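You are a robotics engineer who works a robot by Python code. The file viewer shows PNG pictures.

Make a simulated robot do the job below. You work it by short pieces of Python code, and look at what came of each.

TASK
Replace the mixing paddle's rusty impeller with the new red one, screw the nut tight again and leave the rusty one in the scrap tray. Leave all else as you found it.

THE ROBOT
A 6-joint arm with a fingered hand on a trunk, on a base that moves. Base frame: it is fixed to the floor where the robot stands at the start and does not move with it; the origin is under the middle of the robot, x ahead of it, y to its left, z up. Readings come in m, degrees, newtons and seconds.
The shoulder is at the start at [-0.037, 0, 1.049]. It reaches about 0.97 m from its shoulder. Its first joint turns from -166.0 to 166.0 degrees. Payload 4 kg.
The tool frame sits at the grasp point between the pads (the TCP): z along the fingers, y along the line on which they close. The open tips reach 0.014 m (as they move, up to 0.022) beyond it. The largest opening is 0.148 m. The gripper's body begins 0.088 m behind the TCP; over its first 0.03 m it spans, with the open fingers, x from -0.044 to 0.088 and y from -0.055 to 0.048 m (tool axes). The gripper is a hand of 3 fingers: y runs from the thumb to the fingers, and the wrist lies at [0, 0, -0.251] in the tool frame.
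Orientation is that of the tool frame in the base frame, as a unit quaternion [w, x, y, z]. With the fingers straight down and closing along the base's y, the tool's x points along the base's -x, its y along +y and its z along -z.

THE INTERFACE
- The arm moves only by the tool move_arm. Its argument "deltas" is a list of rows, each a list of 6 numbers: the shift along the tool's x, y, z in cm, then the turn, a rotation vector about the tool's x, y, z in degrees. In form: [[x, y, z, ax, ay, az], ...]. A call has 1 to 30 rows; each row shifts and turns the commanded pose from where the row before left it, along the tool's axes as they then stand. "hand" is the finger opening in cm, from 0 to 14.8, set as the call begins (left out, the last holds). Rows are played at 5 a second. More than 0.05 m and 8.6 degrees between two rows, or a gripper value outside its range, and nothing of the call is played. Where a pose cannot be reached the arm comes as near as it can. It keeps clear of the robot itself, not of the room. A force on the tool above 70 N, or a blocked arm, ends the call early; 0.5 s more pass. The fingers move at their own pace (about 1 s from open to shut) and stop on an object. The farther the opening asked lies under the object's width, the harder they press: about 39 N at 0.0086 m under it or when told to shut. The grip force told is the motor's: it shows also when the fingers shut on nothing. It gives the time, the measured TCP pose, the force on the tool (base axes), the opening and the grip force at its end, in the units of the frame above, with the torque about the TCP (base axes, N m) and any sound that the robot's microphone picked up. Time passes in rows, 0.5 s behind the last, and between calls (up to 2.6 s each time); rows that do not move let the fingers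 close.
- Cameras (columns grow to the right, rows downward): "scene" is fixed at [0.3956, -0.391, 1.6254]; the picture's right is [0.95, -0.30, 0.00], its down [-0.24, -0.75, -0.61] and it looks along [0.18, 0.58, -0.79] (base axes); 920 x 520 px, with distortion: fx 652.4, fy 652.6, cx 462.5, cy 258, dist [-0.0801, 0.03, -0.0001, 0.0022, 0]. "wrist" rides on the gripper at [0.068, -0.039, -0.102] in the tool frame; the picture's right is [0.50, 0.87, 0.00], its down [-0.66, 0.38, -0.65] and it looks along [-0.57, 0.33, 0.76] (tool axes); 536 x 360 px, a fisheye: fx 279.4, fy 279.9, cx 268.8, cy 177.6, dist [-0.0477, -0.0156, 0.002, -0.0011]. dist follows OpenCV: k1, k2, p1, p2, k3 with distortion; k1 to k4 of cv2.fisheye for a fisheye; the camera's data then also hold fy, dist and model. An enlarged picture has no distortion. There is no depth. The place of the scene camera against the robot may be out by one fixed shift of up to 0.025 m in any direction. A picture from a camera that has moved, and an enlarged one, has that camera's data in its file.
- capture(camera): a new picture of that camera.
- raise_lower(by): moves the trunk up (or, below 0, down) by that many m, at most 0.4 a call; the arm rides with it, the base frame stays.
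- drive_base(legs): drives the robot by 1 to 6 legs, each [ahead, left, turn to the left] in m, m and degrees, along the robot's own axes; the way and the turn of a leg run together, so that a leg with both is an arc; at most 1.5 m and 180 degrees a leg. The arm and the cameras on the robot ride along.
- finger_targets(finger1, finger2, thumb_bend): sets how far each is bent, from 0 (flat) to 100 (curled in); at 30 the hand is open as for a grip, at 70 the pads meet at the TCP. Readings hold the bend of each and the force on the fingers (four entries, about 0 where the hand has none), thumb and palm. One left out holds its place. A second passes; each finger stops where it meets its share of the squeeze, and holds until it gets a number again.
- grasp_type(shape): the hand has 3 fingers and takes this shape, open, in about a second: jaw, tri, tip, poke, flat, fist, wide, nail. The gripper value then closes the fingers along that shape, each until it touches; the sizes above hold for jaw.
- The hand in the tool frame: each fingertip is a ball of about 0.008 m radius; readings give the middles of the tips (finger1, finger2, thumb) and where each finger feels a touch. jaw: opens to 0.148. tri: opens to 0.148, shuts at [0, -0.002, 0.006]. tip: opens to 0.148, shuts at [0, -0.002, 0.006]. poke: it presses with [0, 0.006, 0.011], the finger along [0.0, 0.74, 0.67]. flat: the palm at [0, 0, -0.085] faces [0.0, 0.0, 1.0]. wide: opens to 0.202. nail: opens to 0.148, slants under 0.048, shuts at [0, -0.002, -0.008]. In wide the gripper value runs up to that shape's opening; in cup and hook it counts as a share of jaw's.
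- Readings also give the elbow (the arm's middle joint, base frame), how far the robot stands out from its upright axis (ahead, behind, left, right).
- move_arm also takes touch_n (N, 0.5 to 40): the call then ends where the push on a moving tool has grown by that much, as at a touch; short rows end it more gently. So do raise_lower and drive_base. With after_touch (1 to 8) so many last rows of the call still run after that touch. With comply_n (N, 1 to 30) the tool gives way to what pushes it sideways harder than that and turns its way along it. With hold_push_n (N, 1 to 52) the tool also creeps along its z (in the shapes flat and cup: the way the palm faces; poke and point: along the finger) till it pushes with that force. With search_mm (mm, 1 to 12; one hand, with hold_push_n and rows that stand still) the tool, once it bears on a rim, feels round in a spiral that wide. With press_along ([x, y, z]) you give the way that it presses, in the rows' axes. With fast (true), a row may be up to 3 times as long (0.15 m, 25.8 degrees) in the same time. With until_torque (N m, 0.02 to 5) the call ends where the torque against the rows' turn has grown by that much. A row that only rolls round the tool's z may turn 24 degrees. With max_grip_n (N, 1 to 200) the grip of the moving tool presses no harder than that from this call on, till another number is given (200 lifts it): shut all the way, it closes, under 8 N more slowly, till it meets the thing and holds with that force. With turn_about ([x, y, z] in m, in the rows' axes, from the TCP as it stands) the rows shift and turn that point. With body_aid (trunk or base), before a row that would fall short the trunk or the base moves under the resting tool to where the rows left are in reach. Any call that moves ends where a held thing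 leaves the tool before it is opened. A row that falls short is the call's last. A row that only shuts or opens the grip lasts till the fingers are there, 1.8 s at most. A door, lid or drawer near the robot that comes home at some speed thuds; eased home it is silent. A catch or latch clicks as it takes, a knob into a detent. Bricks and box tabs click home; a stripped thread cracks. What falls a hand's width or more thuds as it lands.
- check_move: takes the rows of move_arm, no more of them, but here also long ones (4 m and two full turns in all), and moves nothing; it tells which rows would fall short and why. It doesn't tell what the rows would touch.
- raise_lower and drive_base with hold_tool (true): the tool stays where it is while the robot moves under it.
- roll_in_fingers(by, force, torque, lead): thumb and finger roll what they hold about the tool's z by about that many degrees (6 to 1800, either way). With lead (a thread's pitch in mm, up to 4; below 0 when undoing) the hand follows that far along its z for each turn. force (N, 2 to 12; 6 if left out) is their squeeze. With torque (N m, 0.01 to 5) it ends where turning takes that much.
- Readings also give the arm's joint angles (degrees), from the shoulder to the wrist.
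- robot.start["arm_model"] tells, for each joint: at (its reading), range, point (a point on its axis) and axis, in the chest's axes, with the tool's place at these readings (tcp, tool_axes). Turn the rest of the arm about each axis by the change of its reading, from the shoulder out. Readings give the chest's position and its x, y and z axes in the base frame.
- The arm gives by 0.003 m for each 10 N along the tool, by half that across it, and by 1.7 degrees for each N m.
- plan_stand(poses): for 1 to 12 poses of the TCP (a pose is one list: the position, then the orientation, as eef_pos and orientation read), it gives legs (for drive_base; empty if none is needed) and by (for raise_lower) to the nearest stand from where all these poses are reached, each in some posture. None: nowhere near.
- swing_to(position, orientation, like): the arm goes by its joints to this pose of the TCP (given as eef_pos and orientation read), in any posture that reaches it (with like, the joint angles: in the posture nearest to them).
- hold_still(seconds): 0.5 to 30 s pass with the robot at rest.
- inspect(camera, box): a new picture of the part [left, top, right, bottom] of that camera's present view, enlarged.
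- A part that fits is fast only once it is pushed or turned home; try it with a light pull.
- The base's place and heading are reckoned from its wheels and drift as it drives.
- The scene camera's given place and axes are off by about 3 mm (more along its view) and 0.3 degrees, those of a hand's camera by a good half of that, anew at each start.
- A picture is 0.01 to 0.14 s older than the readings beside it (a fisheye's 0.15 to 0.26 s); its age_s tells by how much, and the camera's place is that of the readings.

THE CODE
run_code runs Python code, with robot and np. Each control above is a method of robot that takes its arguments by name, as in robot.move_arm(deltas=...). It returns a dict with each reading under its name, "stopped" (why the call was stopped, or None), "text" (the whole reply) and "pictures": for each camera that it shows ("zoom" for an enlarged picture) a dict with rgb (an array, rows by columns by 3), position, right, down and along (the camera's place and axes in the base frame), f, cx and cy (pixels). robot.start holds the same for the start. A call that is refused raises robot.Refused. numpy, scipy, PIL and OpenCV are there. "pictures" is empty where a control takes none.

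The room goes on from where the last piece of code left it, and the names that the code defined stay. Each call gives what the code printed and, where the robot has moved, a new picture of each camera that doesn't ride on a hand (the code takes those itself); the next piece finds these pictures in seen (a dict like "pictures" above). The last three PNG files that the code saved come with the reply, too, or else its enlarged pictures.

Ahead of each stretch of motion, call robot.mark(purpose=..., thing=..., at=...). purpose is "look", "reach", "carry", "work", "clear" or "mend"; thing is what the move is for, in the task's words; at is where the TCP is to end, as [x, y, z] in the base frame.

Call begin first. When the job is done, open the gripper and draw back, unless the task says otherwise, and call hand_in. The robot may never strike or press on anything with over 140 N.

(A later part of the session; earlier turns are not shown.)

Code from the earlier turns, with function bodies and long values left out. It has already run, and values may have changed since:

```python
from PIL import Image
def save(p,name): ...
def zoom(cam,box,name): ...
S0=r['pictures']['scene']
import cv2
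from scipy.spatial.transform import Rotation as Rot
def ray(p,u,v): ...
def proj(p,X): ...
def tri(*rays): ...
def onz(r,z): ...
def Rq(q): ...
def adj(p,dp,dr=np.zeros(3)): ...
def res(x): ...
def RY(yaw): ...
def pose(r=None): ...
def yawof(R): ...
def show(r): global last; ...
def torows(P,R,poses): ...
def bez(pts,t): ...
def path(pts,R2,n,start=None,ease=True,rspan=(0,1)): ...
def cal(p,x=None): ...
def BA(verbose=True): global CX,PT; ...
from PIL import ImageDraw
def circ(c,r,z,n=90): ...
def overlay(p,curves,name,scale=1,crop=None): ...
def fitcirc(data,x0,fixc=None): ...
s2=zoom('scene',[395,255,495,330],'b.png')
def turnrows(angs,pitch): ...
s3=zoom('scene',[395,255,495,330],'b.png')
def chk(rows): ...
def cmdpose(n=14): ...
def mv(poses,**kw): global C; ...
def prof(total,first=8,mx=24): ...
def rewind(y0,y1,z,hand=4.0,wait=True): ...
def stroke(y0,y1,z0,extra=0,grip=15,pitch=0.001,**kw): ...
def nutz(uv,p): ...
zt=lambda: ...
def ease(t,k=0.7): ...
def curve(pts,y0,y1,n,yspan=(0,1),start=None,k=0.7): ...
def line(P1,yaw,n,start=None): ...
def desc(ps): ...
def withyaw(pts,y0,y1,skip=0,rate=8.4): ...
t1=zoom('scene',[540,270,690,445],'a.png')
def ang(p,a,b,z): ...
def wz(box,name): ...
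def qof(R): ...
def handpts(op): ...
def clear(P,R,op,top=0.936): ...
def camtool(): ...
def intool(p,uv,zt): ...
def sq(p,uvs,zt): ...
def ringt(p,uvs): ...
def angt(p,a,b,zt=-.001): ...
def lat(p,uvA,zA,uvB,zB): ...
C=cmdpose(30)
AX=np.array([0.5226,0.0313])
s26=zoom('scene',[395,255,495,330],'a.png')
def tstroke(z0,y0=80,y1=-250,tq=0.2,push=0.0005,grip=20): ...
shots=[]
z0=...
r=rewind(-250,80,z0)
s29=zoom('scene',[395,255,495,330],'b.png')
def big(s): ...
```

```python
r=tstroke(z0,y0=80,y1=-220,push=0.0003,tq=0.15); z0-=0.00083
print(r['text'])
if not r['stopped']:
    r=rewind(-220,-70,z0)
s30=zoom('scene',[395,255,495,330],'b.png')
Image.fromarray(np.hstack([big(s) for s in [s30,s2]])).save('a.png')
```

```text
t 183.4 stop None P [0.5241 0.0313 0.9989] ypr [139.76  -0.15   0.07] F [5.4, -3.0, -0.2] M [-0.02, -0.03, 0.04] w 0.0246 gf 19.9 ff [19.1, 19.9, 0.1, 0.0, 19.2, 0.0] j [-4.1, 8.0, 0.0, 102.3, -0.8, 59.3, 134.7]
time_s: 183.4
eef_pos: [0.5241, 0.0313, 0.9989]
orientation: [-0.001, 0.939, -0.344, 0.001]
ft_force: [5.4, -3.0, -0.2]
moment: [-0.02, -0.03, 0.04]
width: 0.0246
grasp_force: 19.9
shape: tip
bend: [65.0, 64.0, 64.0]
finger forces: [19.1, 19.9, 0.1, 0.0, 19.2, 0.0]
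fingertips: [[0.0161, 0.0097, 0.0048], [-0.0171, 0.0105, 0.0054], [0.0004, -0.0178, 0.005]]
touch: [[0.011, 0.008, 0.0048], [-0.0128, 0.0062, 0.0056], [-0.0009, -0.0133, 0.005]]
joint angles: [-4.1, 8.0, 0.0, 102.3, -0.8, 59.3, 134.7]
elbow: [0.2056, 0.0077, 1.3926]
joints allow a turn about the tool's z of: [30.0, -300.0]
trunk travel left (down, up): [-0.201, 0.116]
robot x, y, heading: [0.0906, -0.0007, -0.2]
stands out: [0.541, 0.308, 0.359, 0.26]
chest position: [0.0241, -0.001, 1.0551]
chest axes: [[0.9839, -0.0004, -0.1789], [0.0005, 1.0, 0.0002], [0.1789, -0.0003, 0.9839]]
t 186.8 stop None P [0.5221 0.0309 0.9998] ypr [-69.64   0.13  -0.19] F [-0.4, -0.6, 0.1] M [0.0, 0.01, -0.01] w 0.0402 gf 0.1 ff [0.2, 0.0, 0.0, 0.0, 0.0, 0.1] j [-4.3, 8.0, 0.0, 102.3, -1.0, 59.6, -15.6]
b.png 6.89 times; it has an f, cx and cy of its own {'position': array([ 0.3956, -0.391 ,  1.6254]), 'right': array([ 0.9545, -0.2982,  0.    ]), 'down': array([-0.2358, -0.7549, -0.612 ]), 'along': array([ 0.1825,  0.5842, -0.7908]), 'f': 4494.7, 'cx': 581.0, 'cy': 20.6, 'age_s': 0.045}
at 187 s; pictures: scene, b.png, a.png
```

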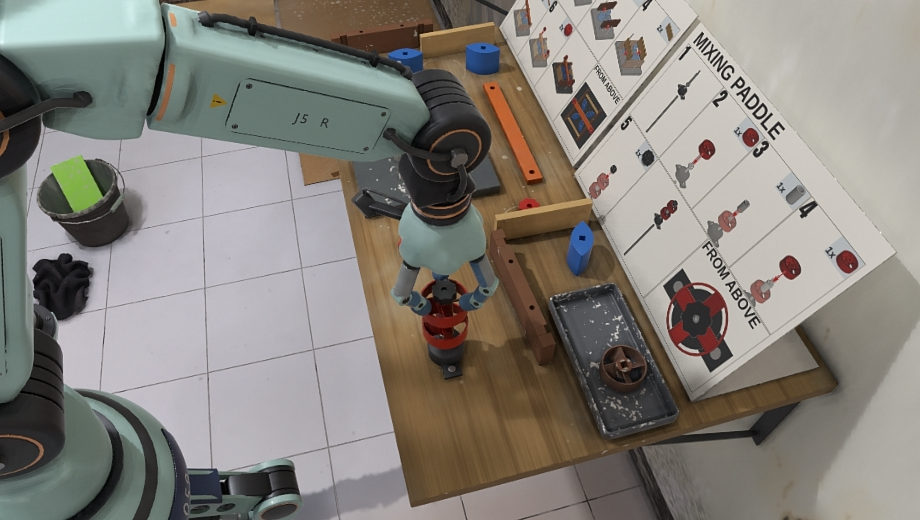

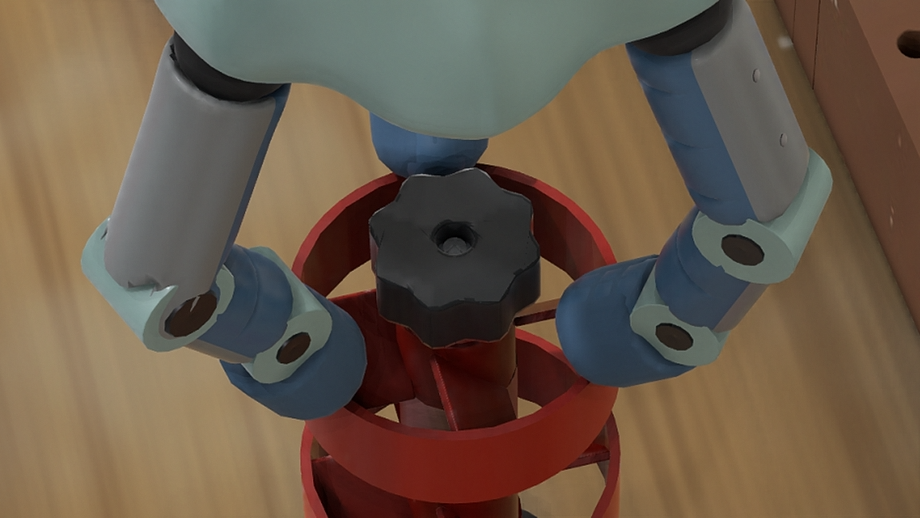

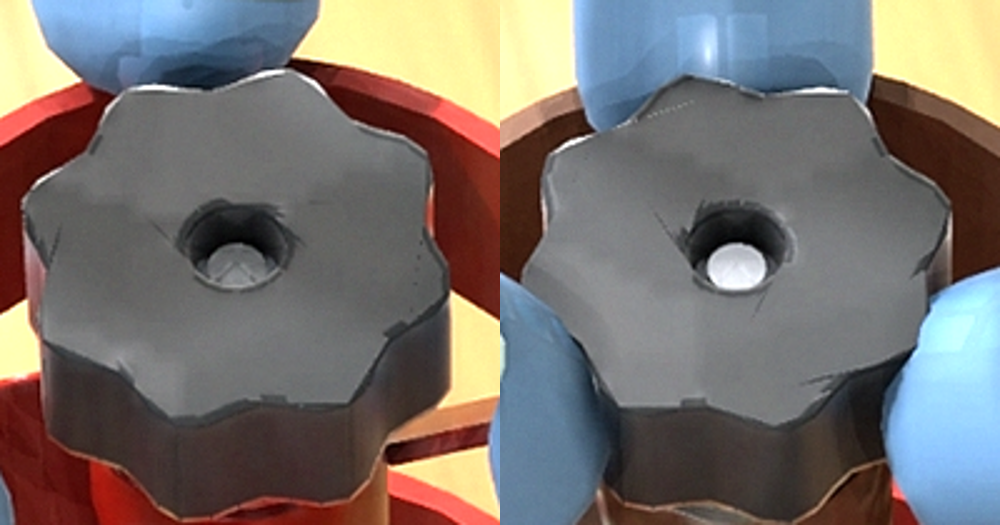

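```python
zc=C[0][2]+0.0004
ps=[C,C]+[(np.array([*AX,zc-0.001*a/360]),RY(-70-a)) for a in np.arange(6,169,6)]
r=mv(ps,hand=0,max_grip_n=35,until_torque=0.25); print(r['text'])
s31=zoom('scene',[395,255,495,330],'b.png'); w31=wz([200,90,340,230],'a.png')
```

```text
t 193.6 stop None P [0.5231 0.0315 1.0013] ypr [121.95   0.21  -0.14] F [2.8, 2.3, -0.5] M [0.01, 0.04, 0.05] w 0.0256 gf 34.8 ff [36.3, 28.4, 0.1, 0.0, 32.8, 0.1] j [-4.4, 8.1, 0.0, 102.2, -1.0, 59.6, 152.8]
time_s: 193.6
eef_pos: [0.5231, 0.0315, 1.0013]
orientation: [0.002, 0.874, -0.485, -0.001]
ft_force: [2.8, 2.3, -0.5]
moment: [0.01, 0.04, 0.05]
width: 0.0256
grasp_force: 34.8
shape: tip
bend: [64.0, 65.0, 63.0]
finger forces: [36.3, 28.4, 0.1, 0.0, 32.8, 0.1]
fingertips: [[0.017, 0.0087, 0.005], [-0.0155, 0.0103, 0.0054], [-0.0003, -0.0185, 0.0058]]
touch: [[0.0132, 0.0075, 0.0045], [-0.011, 0.0085, 0.0049], [0.001, -0.0138, 0.0052]]
joint angles: [-4.4, 8.1, 0.0, 102.2, -1.0, 59.6, 152.8]
elbow: [0.2079, 0.005, 1.3933]
joints allow a turn about the tool's z of: [20.0, -320.0]
trunk travel left (down, up): [-0.201, 0.116]
robot x, y, heading: [0.0906, -0.0007, -0.2]
stands out: [0.531, 0.308, 0.359, 0.26]
chest position: [0.0243, -0.0005, 1.0551]
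chest axes: [[0.9838, -0.0005, -0.1791], [0.0004, 1.0, -0.0003], [0.1791, 0.0002, 0.9838]]
b.png 6.89 times; it has an f, cx and cy of its own {'position': array([ 0.3956, -0.391 ,  1.6254]), 'right': array([ 0.9545, -0.2982,  0.    ]), 'down': array([-0.2358, -0.7549, -0.612 ]), 'along': array([ 0.1825,  0.5842, -0.7908]), 'f': 4494.7, 'cx': 581.0, 'cy': 20.6, 'age_s': 0.034}
a.png 3.59 times; it has an f, cx and cy of its own {'position': array([ 0.5922, -0.005 ,  1.1008]), 'right': array([-0.4687, -0.8834,  0.0035]), 'down': array([-0.6661,  0.3561,  0.6553]), 'along': array([-0.5802,  0.3048, -0.7553]), 'f': 1002.5, 'cx': 263.1, 'cy': 337.7, 'age_s': 0.185}
at 194 s; pictures: scene, b.png, a.png
```

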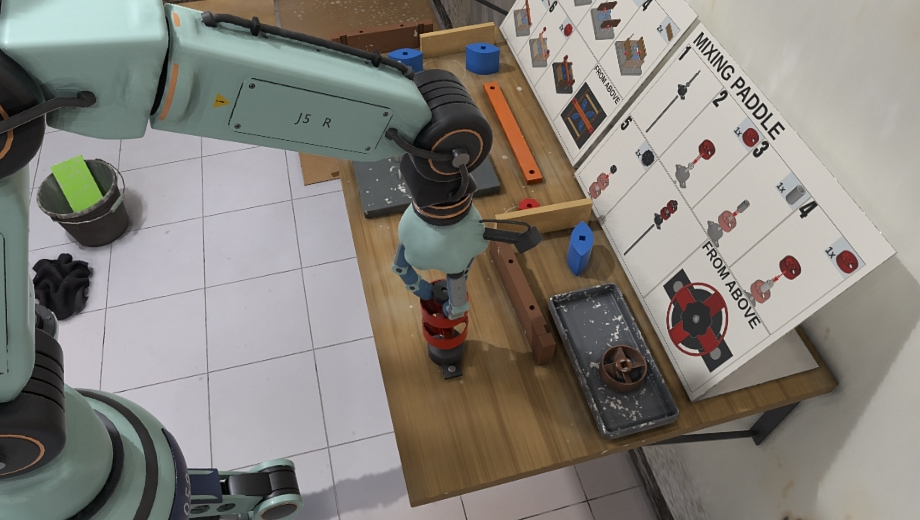

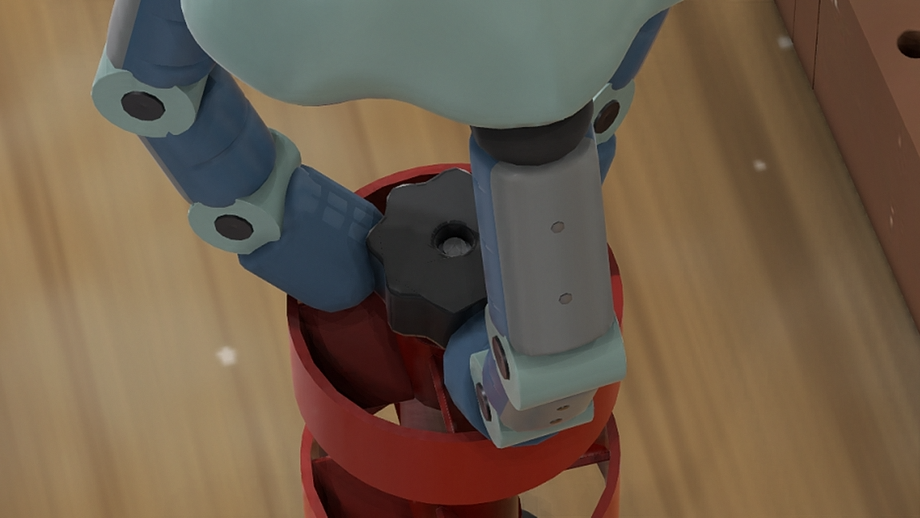

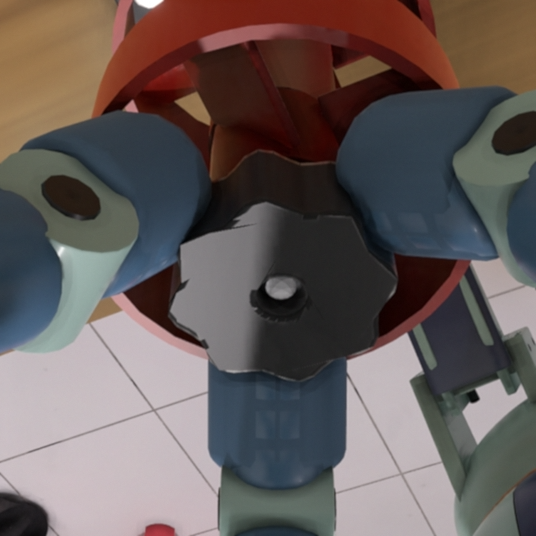

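```python
def crop(s,box,k,g=2.5):
    im=Image.fromarray(np.clip(s['rgb'].astype(float)*g,0,255).astype('uint8')).crop(box); im=im.resize((im.width*k,im.height*k),Image.BICUBIC)
    d=ImageDraw.Draw(im)
    for y in range(0,im.height,k*10): d.line([0,y,12,y],fill='yellow'); d.text((14,y),str(box[1]+y//k),fill='yellow')
    return np.array(im)
Image.fromarray(np.hstack([crop(s,(425,210,480,270),6) for s in [s2,s3,s29,s30,s31]])).save('a.png')
for s in [s2,s3,s29,s30,s31]:
    col=s['rgb'][:,448:460].astype(float).mean((1,2)); print(col[212:228].round(0), col[250:262].round(0))
for s in [s2,s30,s31]:
    col=s['rgb'][:,400:410].astype(float)[:,:,0].mean(1); print(col[485:505].round(0))
```

```text
[48. 47. 47. 47. 47. 46. 48. 48. 40. 33. 32. 27. 19. 20. 21. 19.] [112. 113. 113. 116. 118.  92.  52.  38.  46.  55.  57.  57.]
[60. 60. 60. 57. 57. 57. 51. 44. 41. 32. 15. 14. 22. 22. 19. 16.] [120. 120. 124. 122.  77.  51.  45.  50.  56.  58.  61.  62.]
[57. 55. 55. 50. 37. 36. 31. 17. 16. 21. 22. 20. 19. 18. 16. 13.] [100.  88.  56.  40.  49.  53.  53.  54.  55.  56.  57.  58.]
[51. 51. 51. 52. 51. 50. 50. 48. 44. 35. 23. 19. 23. 22. 20. 17.] [60. 62. 62. 64. 68. 48. 37. 44. 48. 48. 50. 51.]
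[59. 58. 57. 57. 57. 56. 54. 53. 43. 36. 36. 28. 19. 19. 21. 18.] [71. 70. 69. 69. 68. 70. 57. 44. 42. 43. 43. 43.]
[68. 68. 68. 68. 68. 68. 68. 68. 69. 69. 71. 70. 68. 65. 67. 69. 67. 65.
 64. 64.]
[111. 111. 111. 111. 112. 112. 111. 111. 111. 111. 108.  97.  82.  69.
  64.  63.  62.  61.  60.  60.]
[111. 111. 111. 111. 111. 111. 111. 111. 111. 111. 111. 110. 105.  90.
  72.  64.  63.  62.  59.  58.]
at 194 s; pictures: a.png
```

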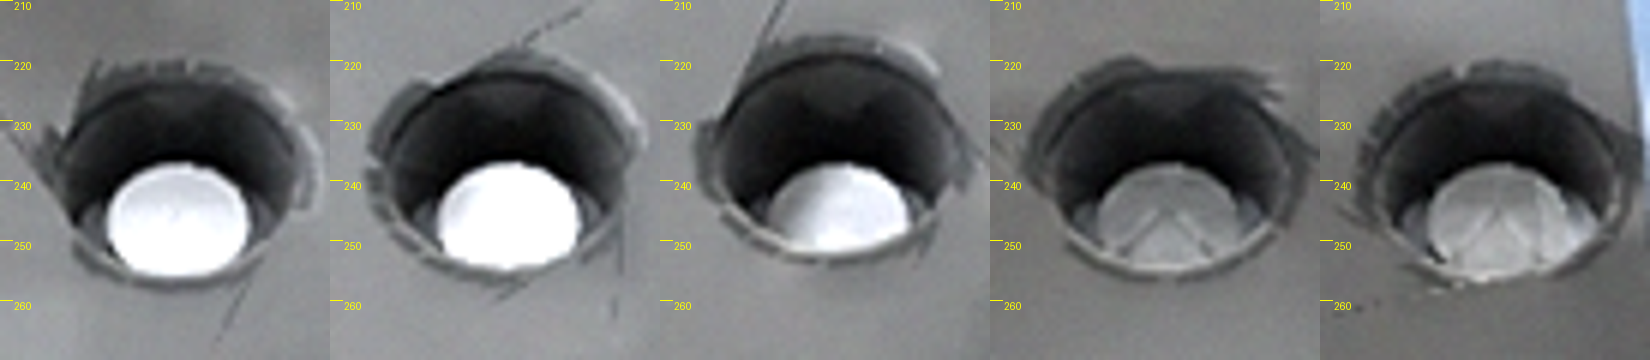

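```python
r=rewind(-238,-73,1.0018)
s32=zoom('scene',[395,255,495,330],'b.png')
zc=C[0][2]
ps=[C,C]+[(np.array([*AX,zc-0.001*a/360]),RY(-73-a)) for a in np.arange(5,141,5)]
r=mv(ps,hand=0,max_grip_n=35,until_torque=0.15); print(r['text'])
s33=zoom('scene',[395,255,495,330],'c.png')
Image.fromarray(np.hstack([crop(s,(425,210,480,270),6) for s in [s2,s30,s31,s32,s33]])).save('a.png')
```

```text
t 196.7 stop None P [0.5236 0.0321 1.0014] ypr [-72.59  -0.04   0.25] F [-0.3, -0.5, 0.6] M [0.02, -0.01, 0.05] w 0.0409 gf 0.1 ff [0.1, 0.0, 0.1, 0.1, 0.0, 0.0] j [-4.1, 7.9, 0.0, 102.2, -0.7, 59.6, -13.0]
b.png 6.89 times; it has an f, cx and cy of its own {'position': array([ 0.3956, -0.391 ,  1.6254]), 'right': array([ 0.9545, -0.2982,  0.    ]), 'down': array([-0.2358, -0.7549, -0.612 ]), 'along': array([ 0.1825,  0.5842, -0.7908]), 'f': 4494.7, 'cx': 581.0, 'cy': 20.6, 'age_s': 0.038}
t 202.9 stop stopped in row 13: the torque grew by the amount asked; the commanded pose is now the measured one P [0.5233 0.0328 1.    ] ypr [-124.72   -0.11   -0.2 ] F [0.5, 2.4, 0.9] M [-0.07, -0.02, 0.14] w 0.025 gf 35.5 ff [30.7, 38.7, 0.0, 0.0, 30.5, 0.0] j [-4.5, 8.0, 0.0, 102.2, -1.2, 59.4, 39.7]
cmd [0.523  0.0322 1.0001] [-124.78   -0.09   -0.07] 18 rms 0.92
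time_s: 202.9
eef_pos: [0.5233, 0.0328, 1.0]
orientation: [0.002, 0.886, 0.464, 0.0]
ft_force: [0.5, 2.4, 0.9]
moment: [-0.07, -0.02, 0.14]
width: 0.025
grasp_force: 35.5
shape: tip
bend: [65.0, 64.0, 63.0]
finger forces: [30.7, 38.7, 0.0, 0.0, 30.5, 0.0]
fingertips: [[0.0149, 0.0099, 0.006], [-0.0187, 0.0088, 0.0059], [0.0002, -0.0178, 0.0039]]
touch: [[0.0105, 0.0094, 0.0049], [-0.0146, 0.0064, 0.0049], [-0.0012, -0.0132, 0.0039]]
joint angles: [-4.5, 8.0, 0.0, 102.2, -1.2, 59.4, 39.7]
elbow: [0.2067, 0.0059, 1.3916]
joints allow a turn about the tool's z of: [130.0, -210.0]
trunk travel left (down, up): [-0.201, 0.116]
robot x, y, heading: [0.0906, -0.0007, -0.2]
stands out: [0.492, 0.308, 0.359, 0.26]
chest position: [0.0238, -0.0005, 1.0551]
chest axes: [[0.9839, -0.0005, -0.1786], [0.0004, 1.0, -0.0003], [0.1786, 0.0002, 0.9839]]
stopped in row 13: the torque grew by the amount asked; the commanded pose is now the measured one
c.png 6.89 times; it has an f, cx and cy of its own {'position': array([ 0.3956, -0.391 ,  1.6254]), 'right': array([ 0.9545, -0.2982,  0.    ]), 'down': array([-0.2358, -0.7549, -0.612 ]), 'along': array([ 0.1825,  0.5842, -0.7908]), 'f': 4494.7, 'cx': 581.0, 'cy': 20.6, 'age_s': 0.04}
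at 203 s; pictures: scene, b.png, c.png, a.png
```

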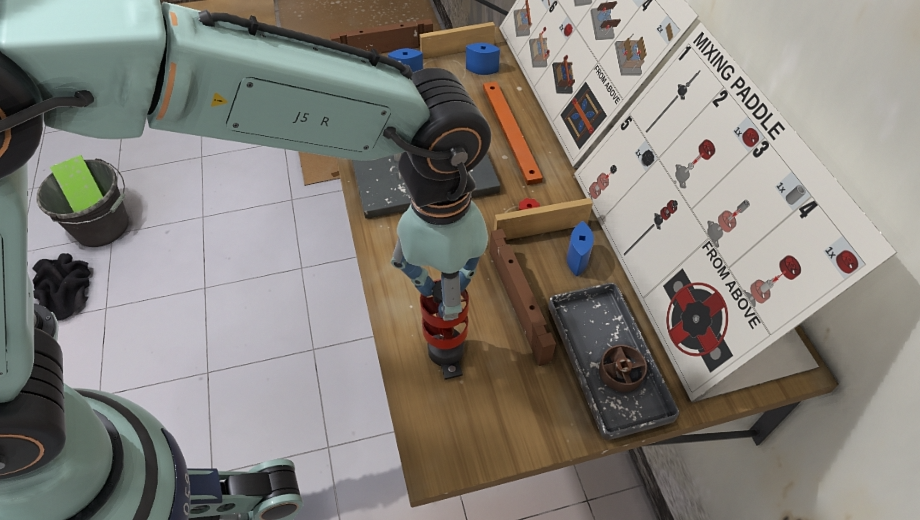

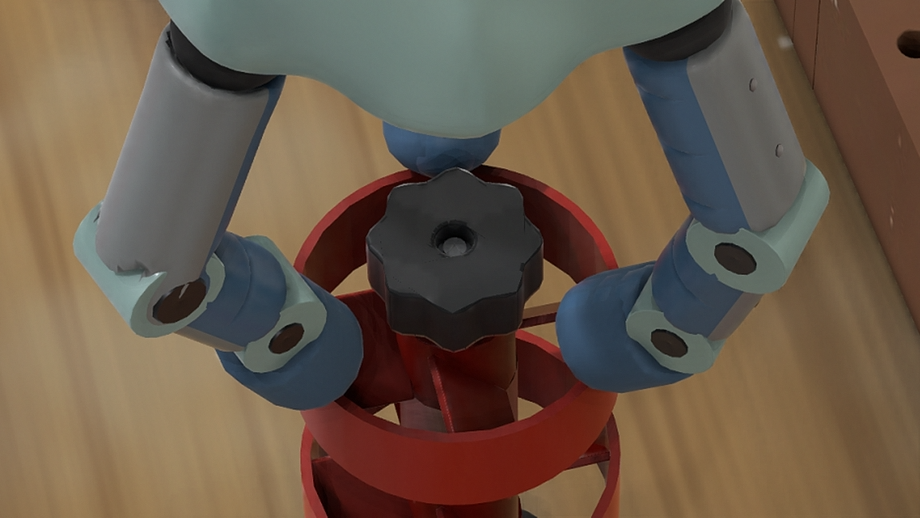

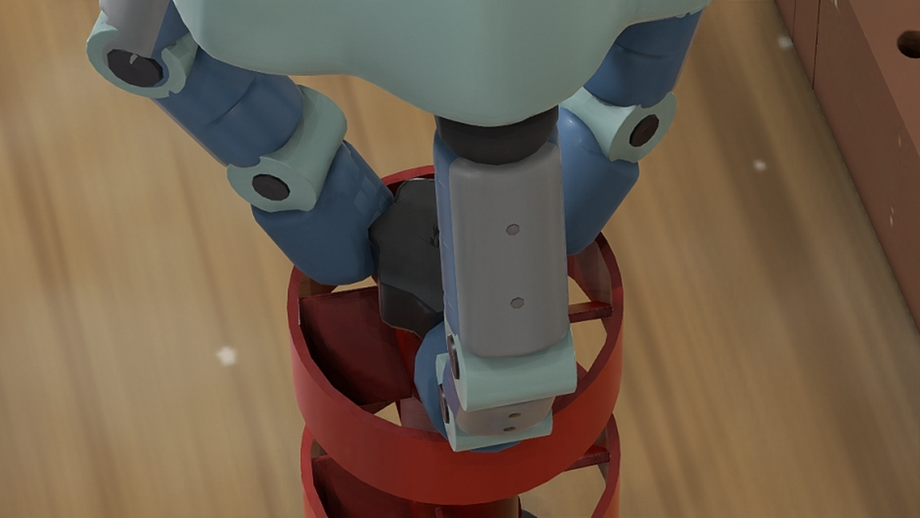

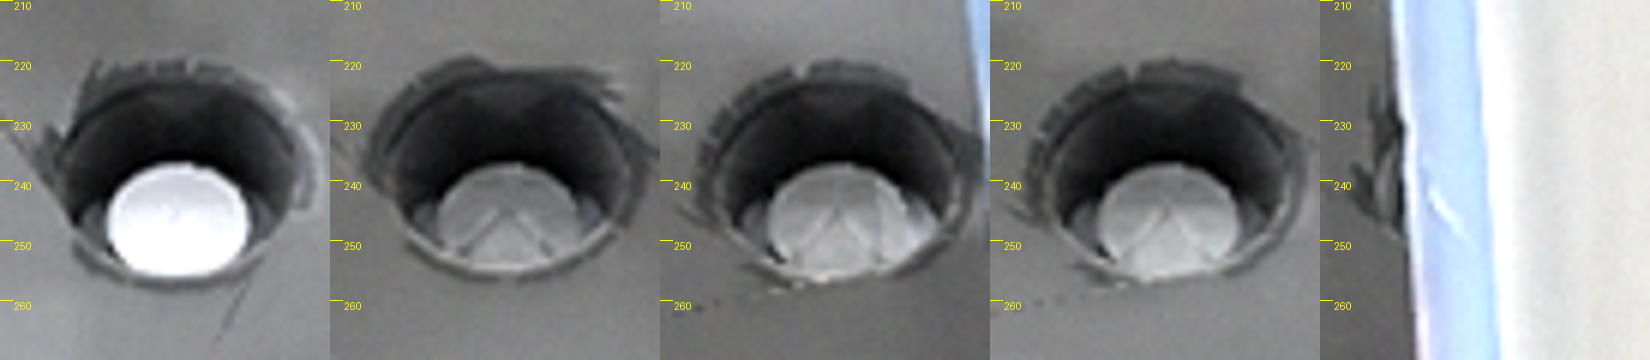

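```python
w34=wz([200,90,340,230],'a.png')
y0=yawof(C[1])[0]; Pc=C[0].copy()
ps=[(Pc,C[1]*Rot.from_euler('z',a,degrees=True)) for a in np.arange(1.5,15.1,1.5)]
r=mv(ps,until_torque=0.25); print(r['text'])
w35=wz([200,90,340,230],'b.png')
```

```text
a.png 3.59 times; it has an f, cx and cy of its own {'position': array([0.5306, 0.1115, 1.1021]), 'right': array([ 0.9967, -0.081 ,  0.0038]), 'down': array([-0.0637, -0.7522,  0.6558]), 'along': array([-0.0502, -0.654 , -0.7549]), 'f': 1002.5, 'cx': 263.1, 'cy': 337.7, 'age_s': 0.191}
t 205.4 stop None P [0.5235 0.0325 1.    ] ypr [-139.51   -0.2    -0.54] F [0.5, 2.7, -0.6] M [-0.07, -0.04, 0.15] w 0.0254 gf 34.7 ff [32.4, 36.8, 0.0, 0.0, 29.1, 0.1] j [-4.6, 8.0, 0.0, 102.3, -1.4, 59.3, 54.6]
time_s: 205.4
eef_pos: [0.5235, 0.0325, 1.0]
orientation: [0.005, 0.938, 0.346, 0.0]
ft_force: [0.5, 2.7, -0.6]
moment: [-0.07, -0.04, 0.15]
width: 0.0254
grasp_force: 34.7
shape: tip
bend: [65.0, 64.0, 63.0]
finger forces: [32.4, 36.8, 0.0, 0.0, 29.1, 0.1]
fingertips: [[0.0146, 0.0085, 0.0051], [-0.0172, 0.0102, 0.0045], [0.0002, -0.0178, 0.0039]]
touch: [[0.0113, 0.0094, 0.0051], [-0.0133, 0.0073, 0.0045], [-0.0007, -0.0137, 0.0038]]
joint angles: [-4.6, 8.0, 0.0, 102.3, -1.4, 59.3, 54.6]
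elbow: [0.2067, 0.0059, 1.3916]
joints allow a turn about the tool's z of: [110.0, -220.0]
trunk travel left (down, up): [-0.201, 0.116]
robot x, y, heading: [0.0906, -0.0007, -0.2]
stands out: [0.494, 0.308, 0.36, 0.26]
chest position: [0.0239, -0.0003, 1.0551]
chest axes: [[0.9839, -0.0005, -0.1787], [0.0004, 1.0, -0.0004], [0.1787, 0.0004, 0.9839]]
b.png 3.59 times; it has an f, cx and cy of its own {'position': array([0.5502, 0.1068, 1.101 ]), 'right': array([ 0.9437, -0.3309,  0.0077]), 'down': array([-0.2541, -0.7096,  0.6572]), 'along': array([-0.212 , -0.6221, -0.7537]), 'f': 1002.5, 'cx': 263.1, 'cy': 337.7, 'age_s': 0.181}
at 205 s; pictures: scene, a.png, b.png
```

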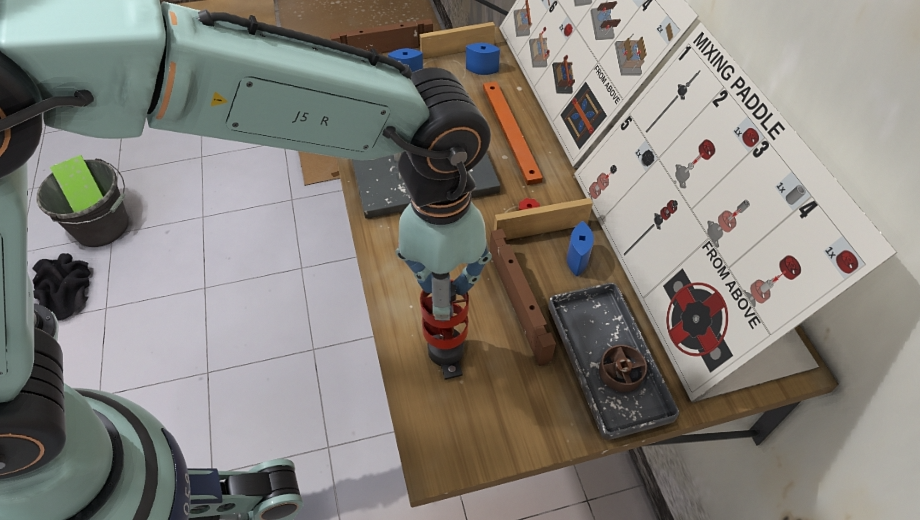

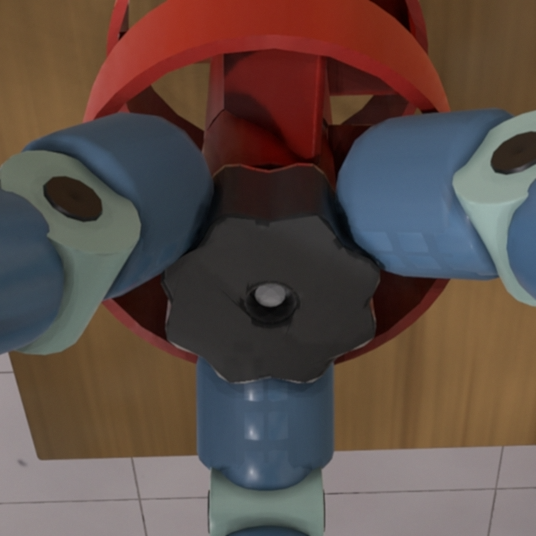

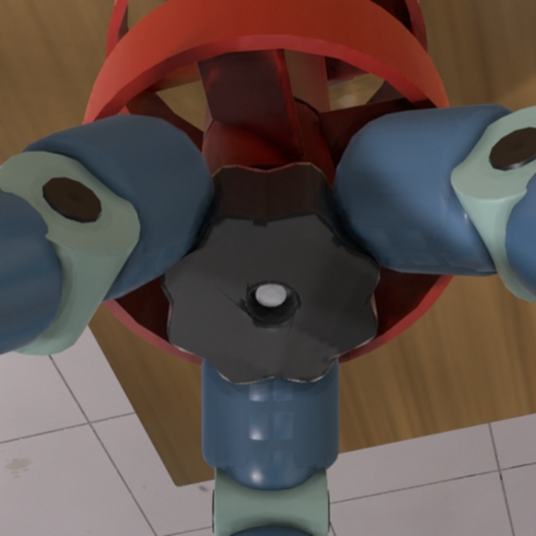

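```python
Pc=C[0].copy()
ps=[(Pc+(np.array([*AX,Pc[2]])-Pc)*min(1,a/15)*0.6,C[1]*Rot.from_euler('z',a,degrees=True)) for a in np.arange(3,45.1,3)]
r=mv(ps,until_torque=0.16); print(r['text'])
w36=wz([200,90,340,230],'a.png'); s36=zoom('scene',[395,255,495,330],'b.png')
```

```text
t 209.1 stop None P [0.5245 0.032  0.999 ] ypr [175.76  -0.34  -0.24] F [3.3, 2.9, 0.1] M [-0.09, -0.03, 0.27] w 0.0258 gf 35.1 ff [35.3, 36.0, 0.0, 0.0, 28.3, 0.0] j [-4.4, 7.9, 0.0, 102.4, -1.2, 59.1, 99.1]
time_s: 209.1
eef_pos: [0.5245, 0.032, 0.999]
orientation: [0.002, 0.999, -0.037, 0.003]
ft_force: [3.3, 2.9, 0.1]
moment: [-0.09, -0.03, 0.27]
width: 0.0258
grasp_force: 35.1
shape: tip
bend: [65.0, 64.0, 63.0]
finger forces: [35.3, 36.0, 0.0, 0.0, 28.3, 0.0]
fingertips: [[0.016, 0.0078, 0.005], [-0.0165, 0.0108, 0.005], [0.0002, -0.0178, 0.0039]]
touch: [[0.0126, 0.0078, 0.0047], [-0.0131, 0.0083, 0.0052], [-0.0007, -0.0138, 0.0042]]
joint angles: [-4.4, 7.9, 0.0, 102.4, -1.2, 59.1, 99.1]
elbow: [0.206, 0.0083, 1.3939]
joints allow a turn about the tool's z of: [70.0, -270.0]
trunk travel left (down, up): [-0.201, 0.116]
robot x, y, heading: [0.0906, -0.0007, -0.2]
stands out: [0.53, 0.308, 0.359, 0.26]
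chest position: [0.024, -0.0005, 1.0551]
chest axes: [[0.9839, -0.0004, -0.1788], [0.0004, 1.0, -0.0003], [0.1788, 0.0002, 0.9839]]
a.png 3.59 times; it has an f, cx and cy of its own {'position': array([0.5955, 0.0659, 1.1014]), 'right': array([ 0.4345, -0.9007,  0.0049]), 'down': array([-0.6857, -0.3272,  0.6502]), 'along': array([-0.5841, -0.2858, -0.7597]), 'f': 1002.5, 'cx': 263.1, 'cy': 337.7, 'age_s': 0.187}
b.png 6.89 times; it has an f, cx and cy of its own {'position': array([ 0.3956, -0.391 ,  1.6254]), 'right': array([ 0.9545, -0.2982,  0.    ]), 'down': array([-0.2358, -0.7549, -0.612 ]), 'along': array([ 0.1825,  0.5842, -0.7908]), 'f': 4494.7, 'cx': 581.0, 'cy': 20.6, 'age_s': 0.036}
at 209 s; pictures: scene, a.png, b.png
```

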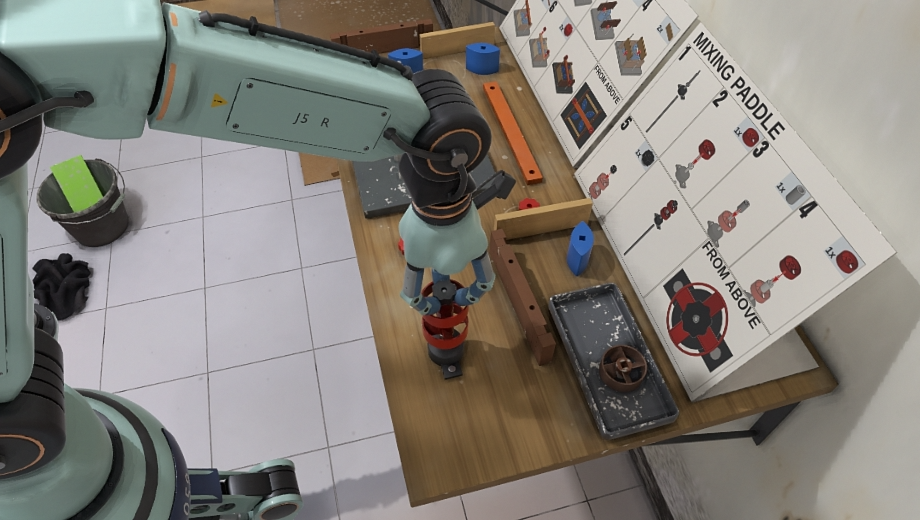

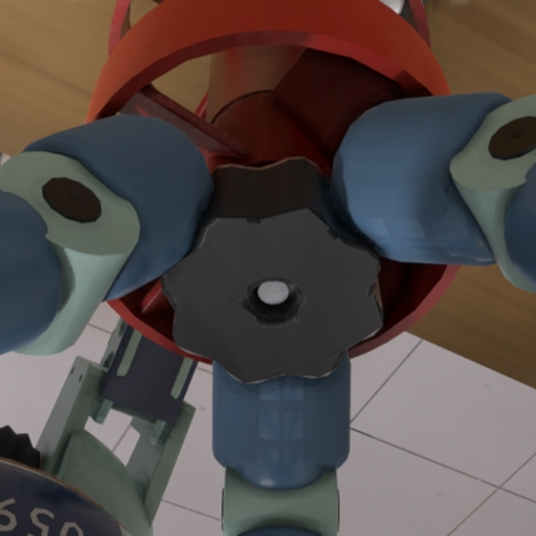

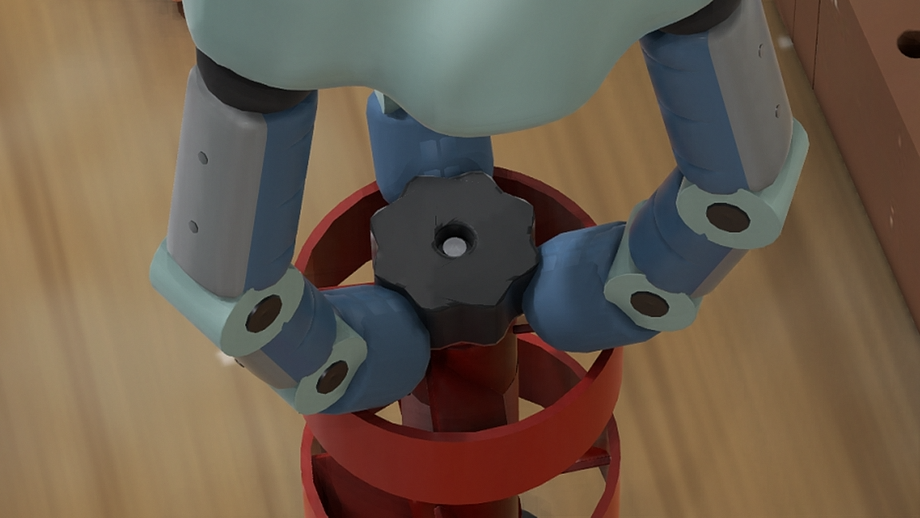

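```python
Pc=C[0].copy()
ps=[(Pc,C[1]*Rot.from_euler('z',a,degrees=True)) for a in np.arange(4,40.1,4)]
r=mv(ps,until_torque=0.14); print(r['text'])
w37=wz([200,90,340,230],'b.png'); s37=zoom('scene',[395,255,495,330],'c.png')
Image.fromarray(np.hstack([crop(s,(425,210,480,270),6) for s in [s2,s32,s36,s37]])).save('a.png')
```

```text
t 211.7 stop None P [0.5239 0.0316 0.9996] ypr [135.95  -0.23  -0.34] F [6.2, -0.5, 0.1] M [-0.08, 0.01, 0.39] w 0.0257 gf 35.1 ff [36.0, 36.6, 0.0, 0.0, 27.9, 0.1] j [-4.3, 8.0, 0.0, 102.3, -1.3, 59.2, 138.9]
time_s: 211.7
eef_pos: [0.5239, 0.0316, 0.9996]
orientation: [0.002, 0.927, -0.375, 0.003]
ft_force: [6.2, -0.5, 0.1]
moment: [-0.08, 0.01, 0.39]
width: 0.0257
grasp_force: 35.1
shape: tip
bend: [65.0, 64.0, 63.0]
finger forces: [36.0, 36.6, 0.0, 0.0, 27.9, 0.1]
fingertips: [[0.0158, 0.0094, 0.0045], [-0.0165, 0.0108, 0.005], [0.0002, -0.0178, 0.0039]]
touch: [[0.0122, 0.0078, 0.0044], [-0.0128, 0.0083, 0.0048], [-0.0011, -0.0134, 0.0036]]
joint angles: [-4.3, 8.0, 0.0, 102.3, -1.3, 59.2, 138.9]
elbow: [0.2058, 0.0076, 1.3914]
joints allow a turn about the tool's z of: [30.0, -310.0]
trunk travel left (down, up): [-0.201, 0.116]
robot x, y, heading: [0.0906, -0.0007, -0.2]
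stands out: [0.539, 0.308, 0.359, 0.26]
chest position: [0.0242, -0.0009, 1.0551]
chest axes: [[0.9838, -0.0004, -0.179], [0.0004, 1.0, 0.0001], [0.179, -0.0002, 0.9838]]
b.png 3.59 times; it has an f, cx and cy of its own {'position': array([0.5998, 0.0118, 1.101 ]), 'right': array([-0.2416, -0.9704,  0.0042]), 'down': array([-0.7373,  0.1863,  0.6494]), 'along': array([-0.6309,  0.1538, -0.7604]), 'f': 1002.5, 'cx': 263.1, 'cy': 337.7, 'age_s': 0.176}
c.png 6.89 times; it has an f, cx and cy of its own {'position': array([ 0.3956, -0.391 ,  1.6254]), 'right': array([ 0.9545, -0.2982,  0.    ]), 'down': array([-0.2358, -0.7549, -0.612 ]), 'along': array([ 0.1825,  0.5842, -0.7908]), 'f': 4494.7, 'cx': 581.0, 'cy': 20.6, 'age_s': 0.025}
at 212 s; pictures: scene, b.png, c.png, a.png
```

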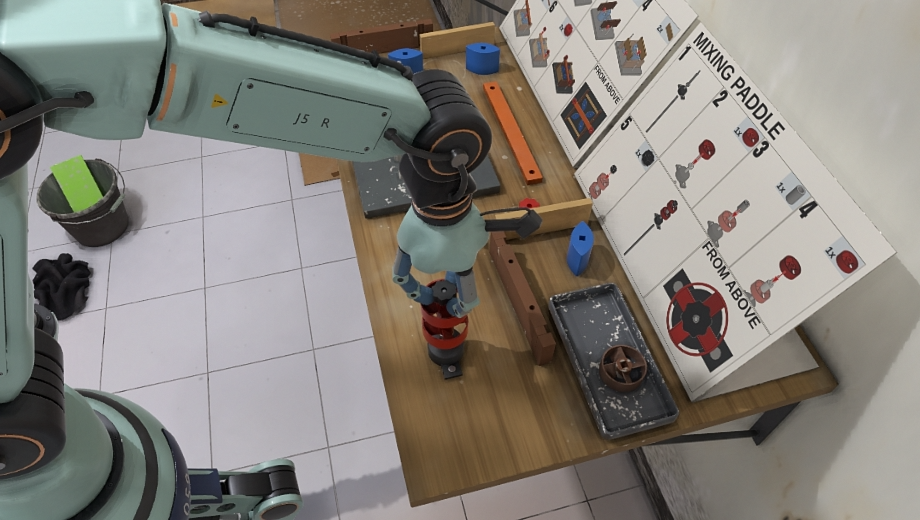

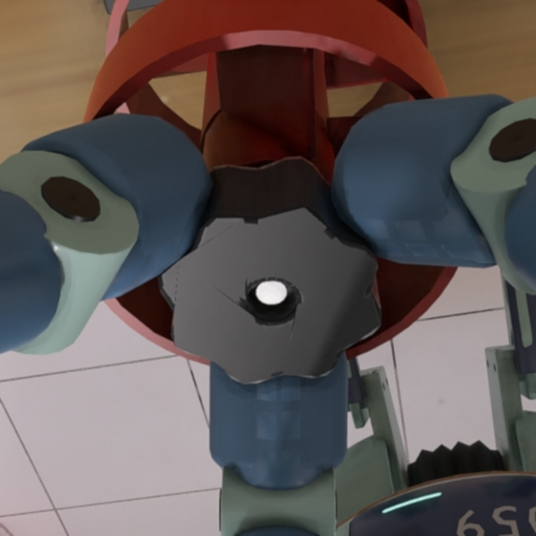

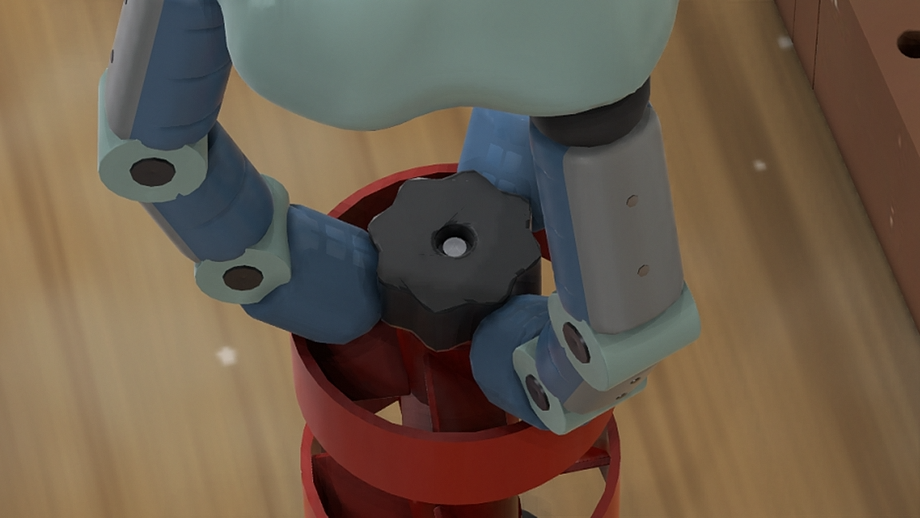

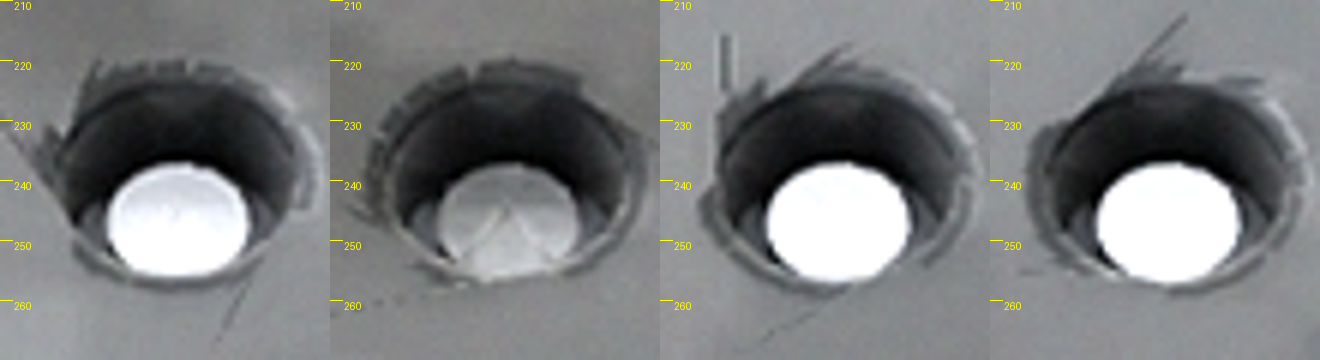

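```python
Pc,Rc=C; yc=-224
END=np.array([0.44,0.06,1.14])
pts=[Pc,Pc+[0,0,0.006]]+[p for p,_ in curve([[*AX,1.08],[0.50,0.04,1.13],END],0,0,8,start=Pc+[0,0,0.006],k=0.7)]
ps=[(p,Rc) for p in pts]
t=robot.check_move(deltas=torows(*C,ps))['text']; print(t); assert t.startswith('every')
robot.mark(purpose='clear',thing='nut',at=[float(v) for v in END])
r=mv(ps,hand=7.0); print(r['text'])
sF=zoom('scene',[400,270,490,385],'a.png'); sG=zoom('scene',[370,190,700,450],'b.png')
SF=robot.capture(camera='scene')['pictures']['scene']
d=np.abs(SF['rgb'].astype(int)-S0['rgb'].astype(int)).max(2); Image.fromarray(np.clip(d*3,0,255).astype('uint8')).save('c.png')
```

```text
every row is in reach
fingertips at the last pose, as now bent (base frame): [[0.445, 0.042, 1.135], [0.421, 0.064, 1.135], [0.453, 0.073, 1.136]]
t 215.4 stop None P [0.4415 0.0594 1.1414] ypr [134.87   0.04  -0.11] F [0.0, 0.3, 0.8] M [-0.01, 0.02, 0.0] w 0.07 gf 0.0 ff [0.1, 0.0, 0.1, 0.1, 0.0, 0.0] j [-10.6, -9.0, 0.0, 100.5, -2.1, 78.5, 145.9]
time_s: 215.4
eef_pos: [0.4415, 0.0594, 1.1414]
orientation: [0.001, 0.924, -0.384, 0.0]
ft_force: [0.0, 0.3, 0.8]
moment: [-0.01, 0.02, 0.0]
width: 0.07
grasp_force: 0.0
shape: tip
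bend: [51.0, 51.0, 51.0]
finger forces: [0.1, 0.0, 0.1, 0.1, 0.0, 0.0]
fingertips: [[0.0378, 0.0214, 0.0058], [-0.0374, 0.021, 0.0059], [-0.0002, -0.0426, 0.0062]]
joint angles: [-10.6, -9.0, 0.0, 100.5, -2.1, 78.5, 145.9]
elbow: [0.0992, -0.0022, 1.4252]
joints allow a turn about the tool's z of: [20.0, -310.0]
trunk travel left (down, up): [-0.201, 0.116]
robot x, y, heading: [0.0906, -0.0007, -0.2]
stands out: [0.456, 0.308, 0.359, 0.26]
chest position: [0.0237, -0.0007, 1.0551]
chest axes: [[0.9839, -0.0004, -0.1785], [0.0004, 1.0, 0.0], [0.1785, -0.0001, 0.9839]]
a.png 4.48 times; it has an f, cx and cy of its own {'position': array([ 0.3956, -0.391 ,  1.6254]), 'right': array([ 0.9545, -0.2982,  0.    ]), 'down': array([-0.2358, -0.7549, -0.612 ]), 'along': array([ 0.1825,  0.5842, -0.7908]), 'f': 2923.1, 'cx': 539.0, 'cy': -53.8, 'age_s': 0.03}
b.png 1.96 times; it has an f, cx and cy of its own {'position': array([ 0.3956, -0.391 ,  1.6254]), 'right': array([ 0.9545, -0.2982,  0.    ]), 'down': array([-0.2358, -0.7549, -0.612 ]), 'along': array([ 0.1825,  0.5842, -0.7908]), 'f': 1281.3, 'cx': 315.3, 'cy': 134.6, 'age_s': 0.03}
at 215 s; pictures: scene, a.png, b.png, c.png
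```

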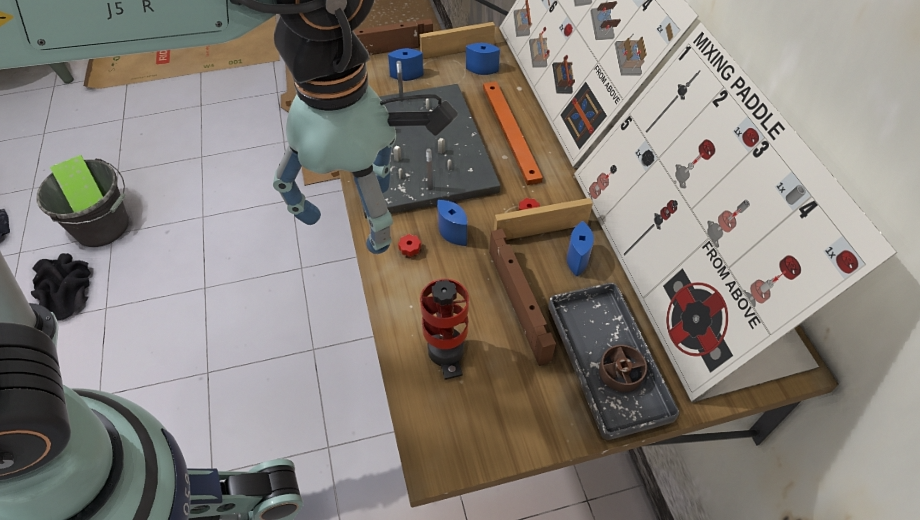

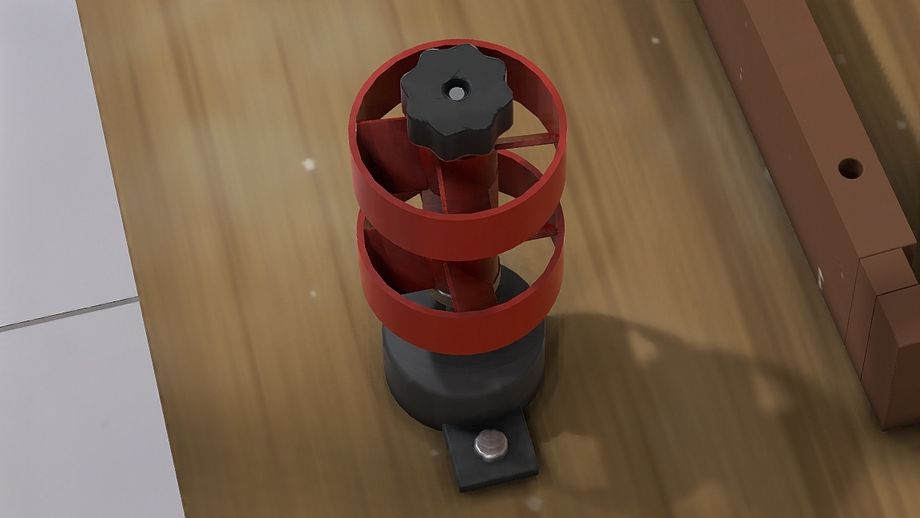

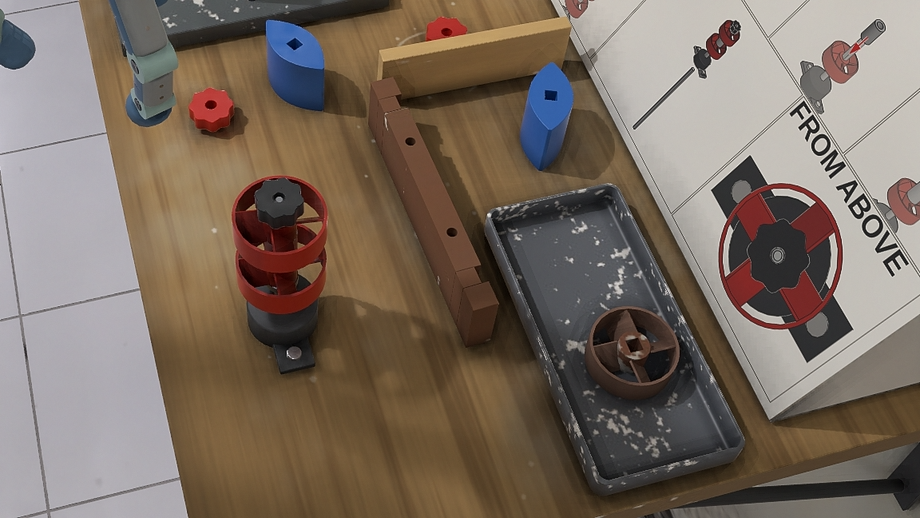

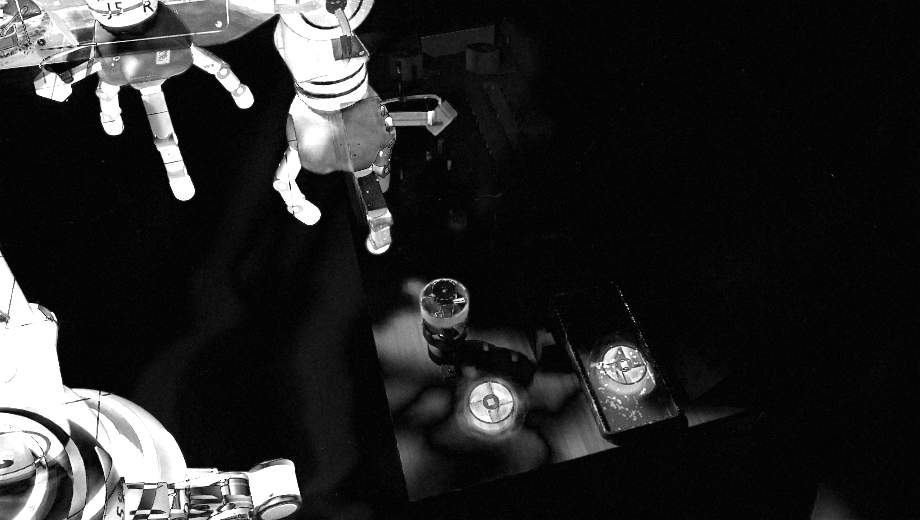

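```python
t2=robot.inspect(camera='scene',box=[540,270,690,445])['pictures']['zoom']
for nm,(x0,y0,x1,y1) in {'tray far':(260,30,480,160),'tray near':(400,400,660,505),'beam':(150,80,285,285),'board':(600,30,800,260)}.items():
    a=cv2.cvtColor(t1['rgb'][y0:y1,x0:x1],cv2.COLOR_RGB2GRAY).astype(np.float32); b=cv2.cvtColor(t2['rgb'][y0:y1,x0:x1],cv2.COLOR_RGB2GRAY).astype(np.float32)
    s,_=cv2.phaseCorrelate(a,b); print(nm,np.round(np.array(s)/1901*0.87*1000,2),'mm')
```

```text
tray far [0.23 0.24] mm
tray near [-0.05  0.06] mm
beam [ 0.26 -0.01] mm
board [0. 0.] mm
at 215 s; pictures: 468_zoom.png
```

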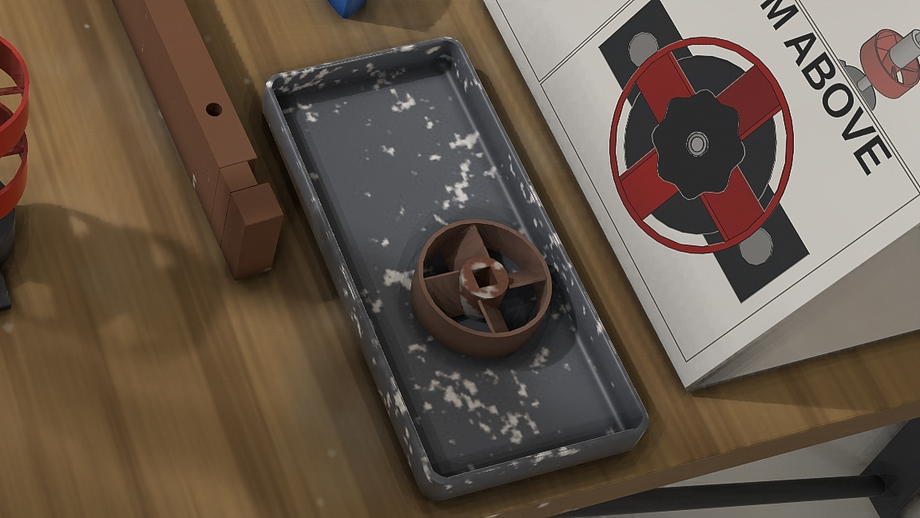

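Request:
hand_in()

```text
Handed in.
```

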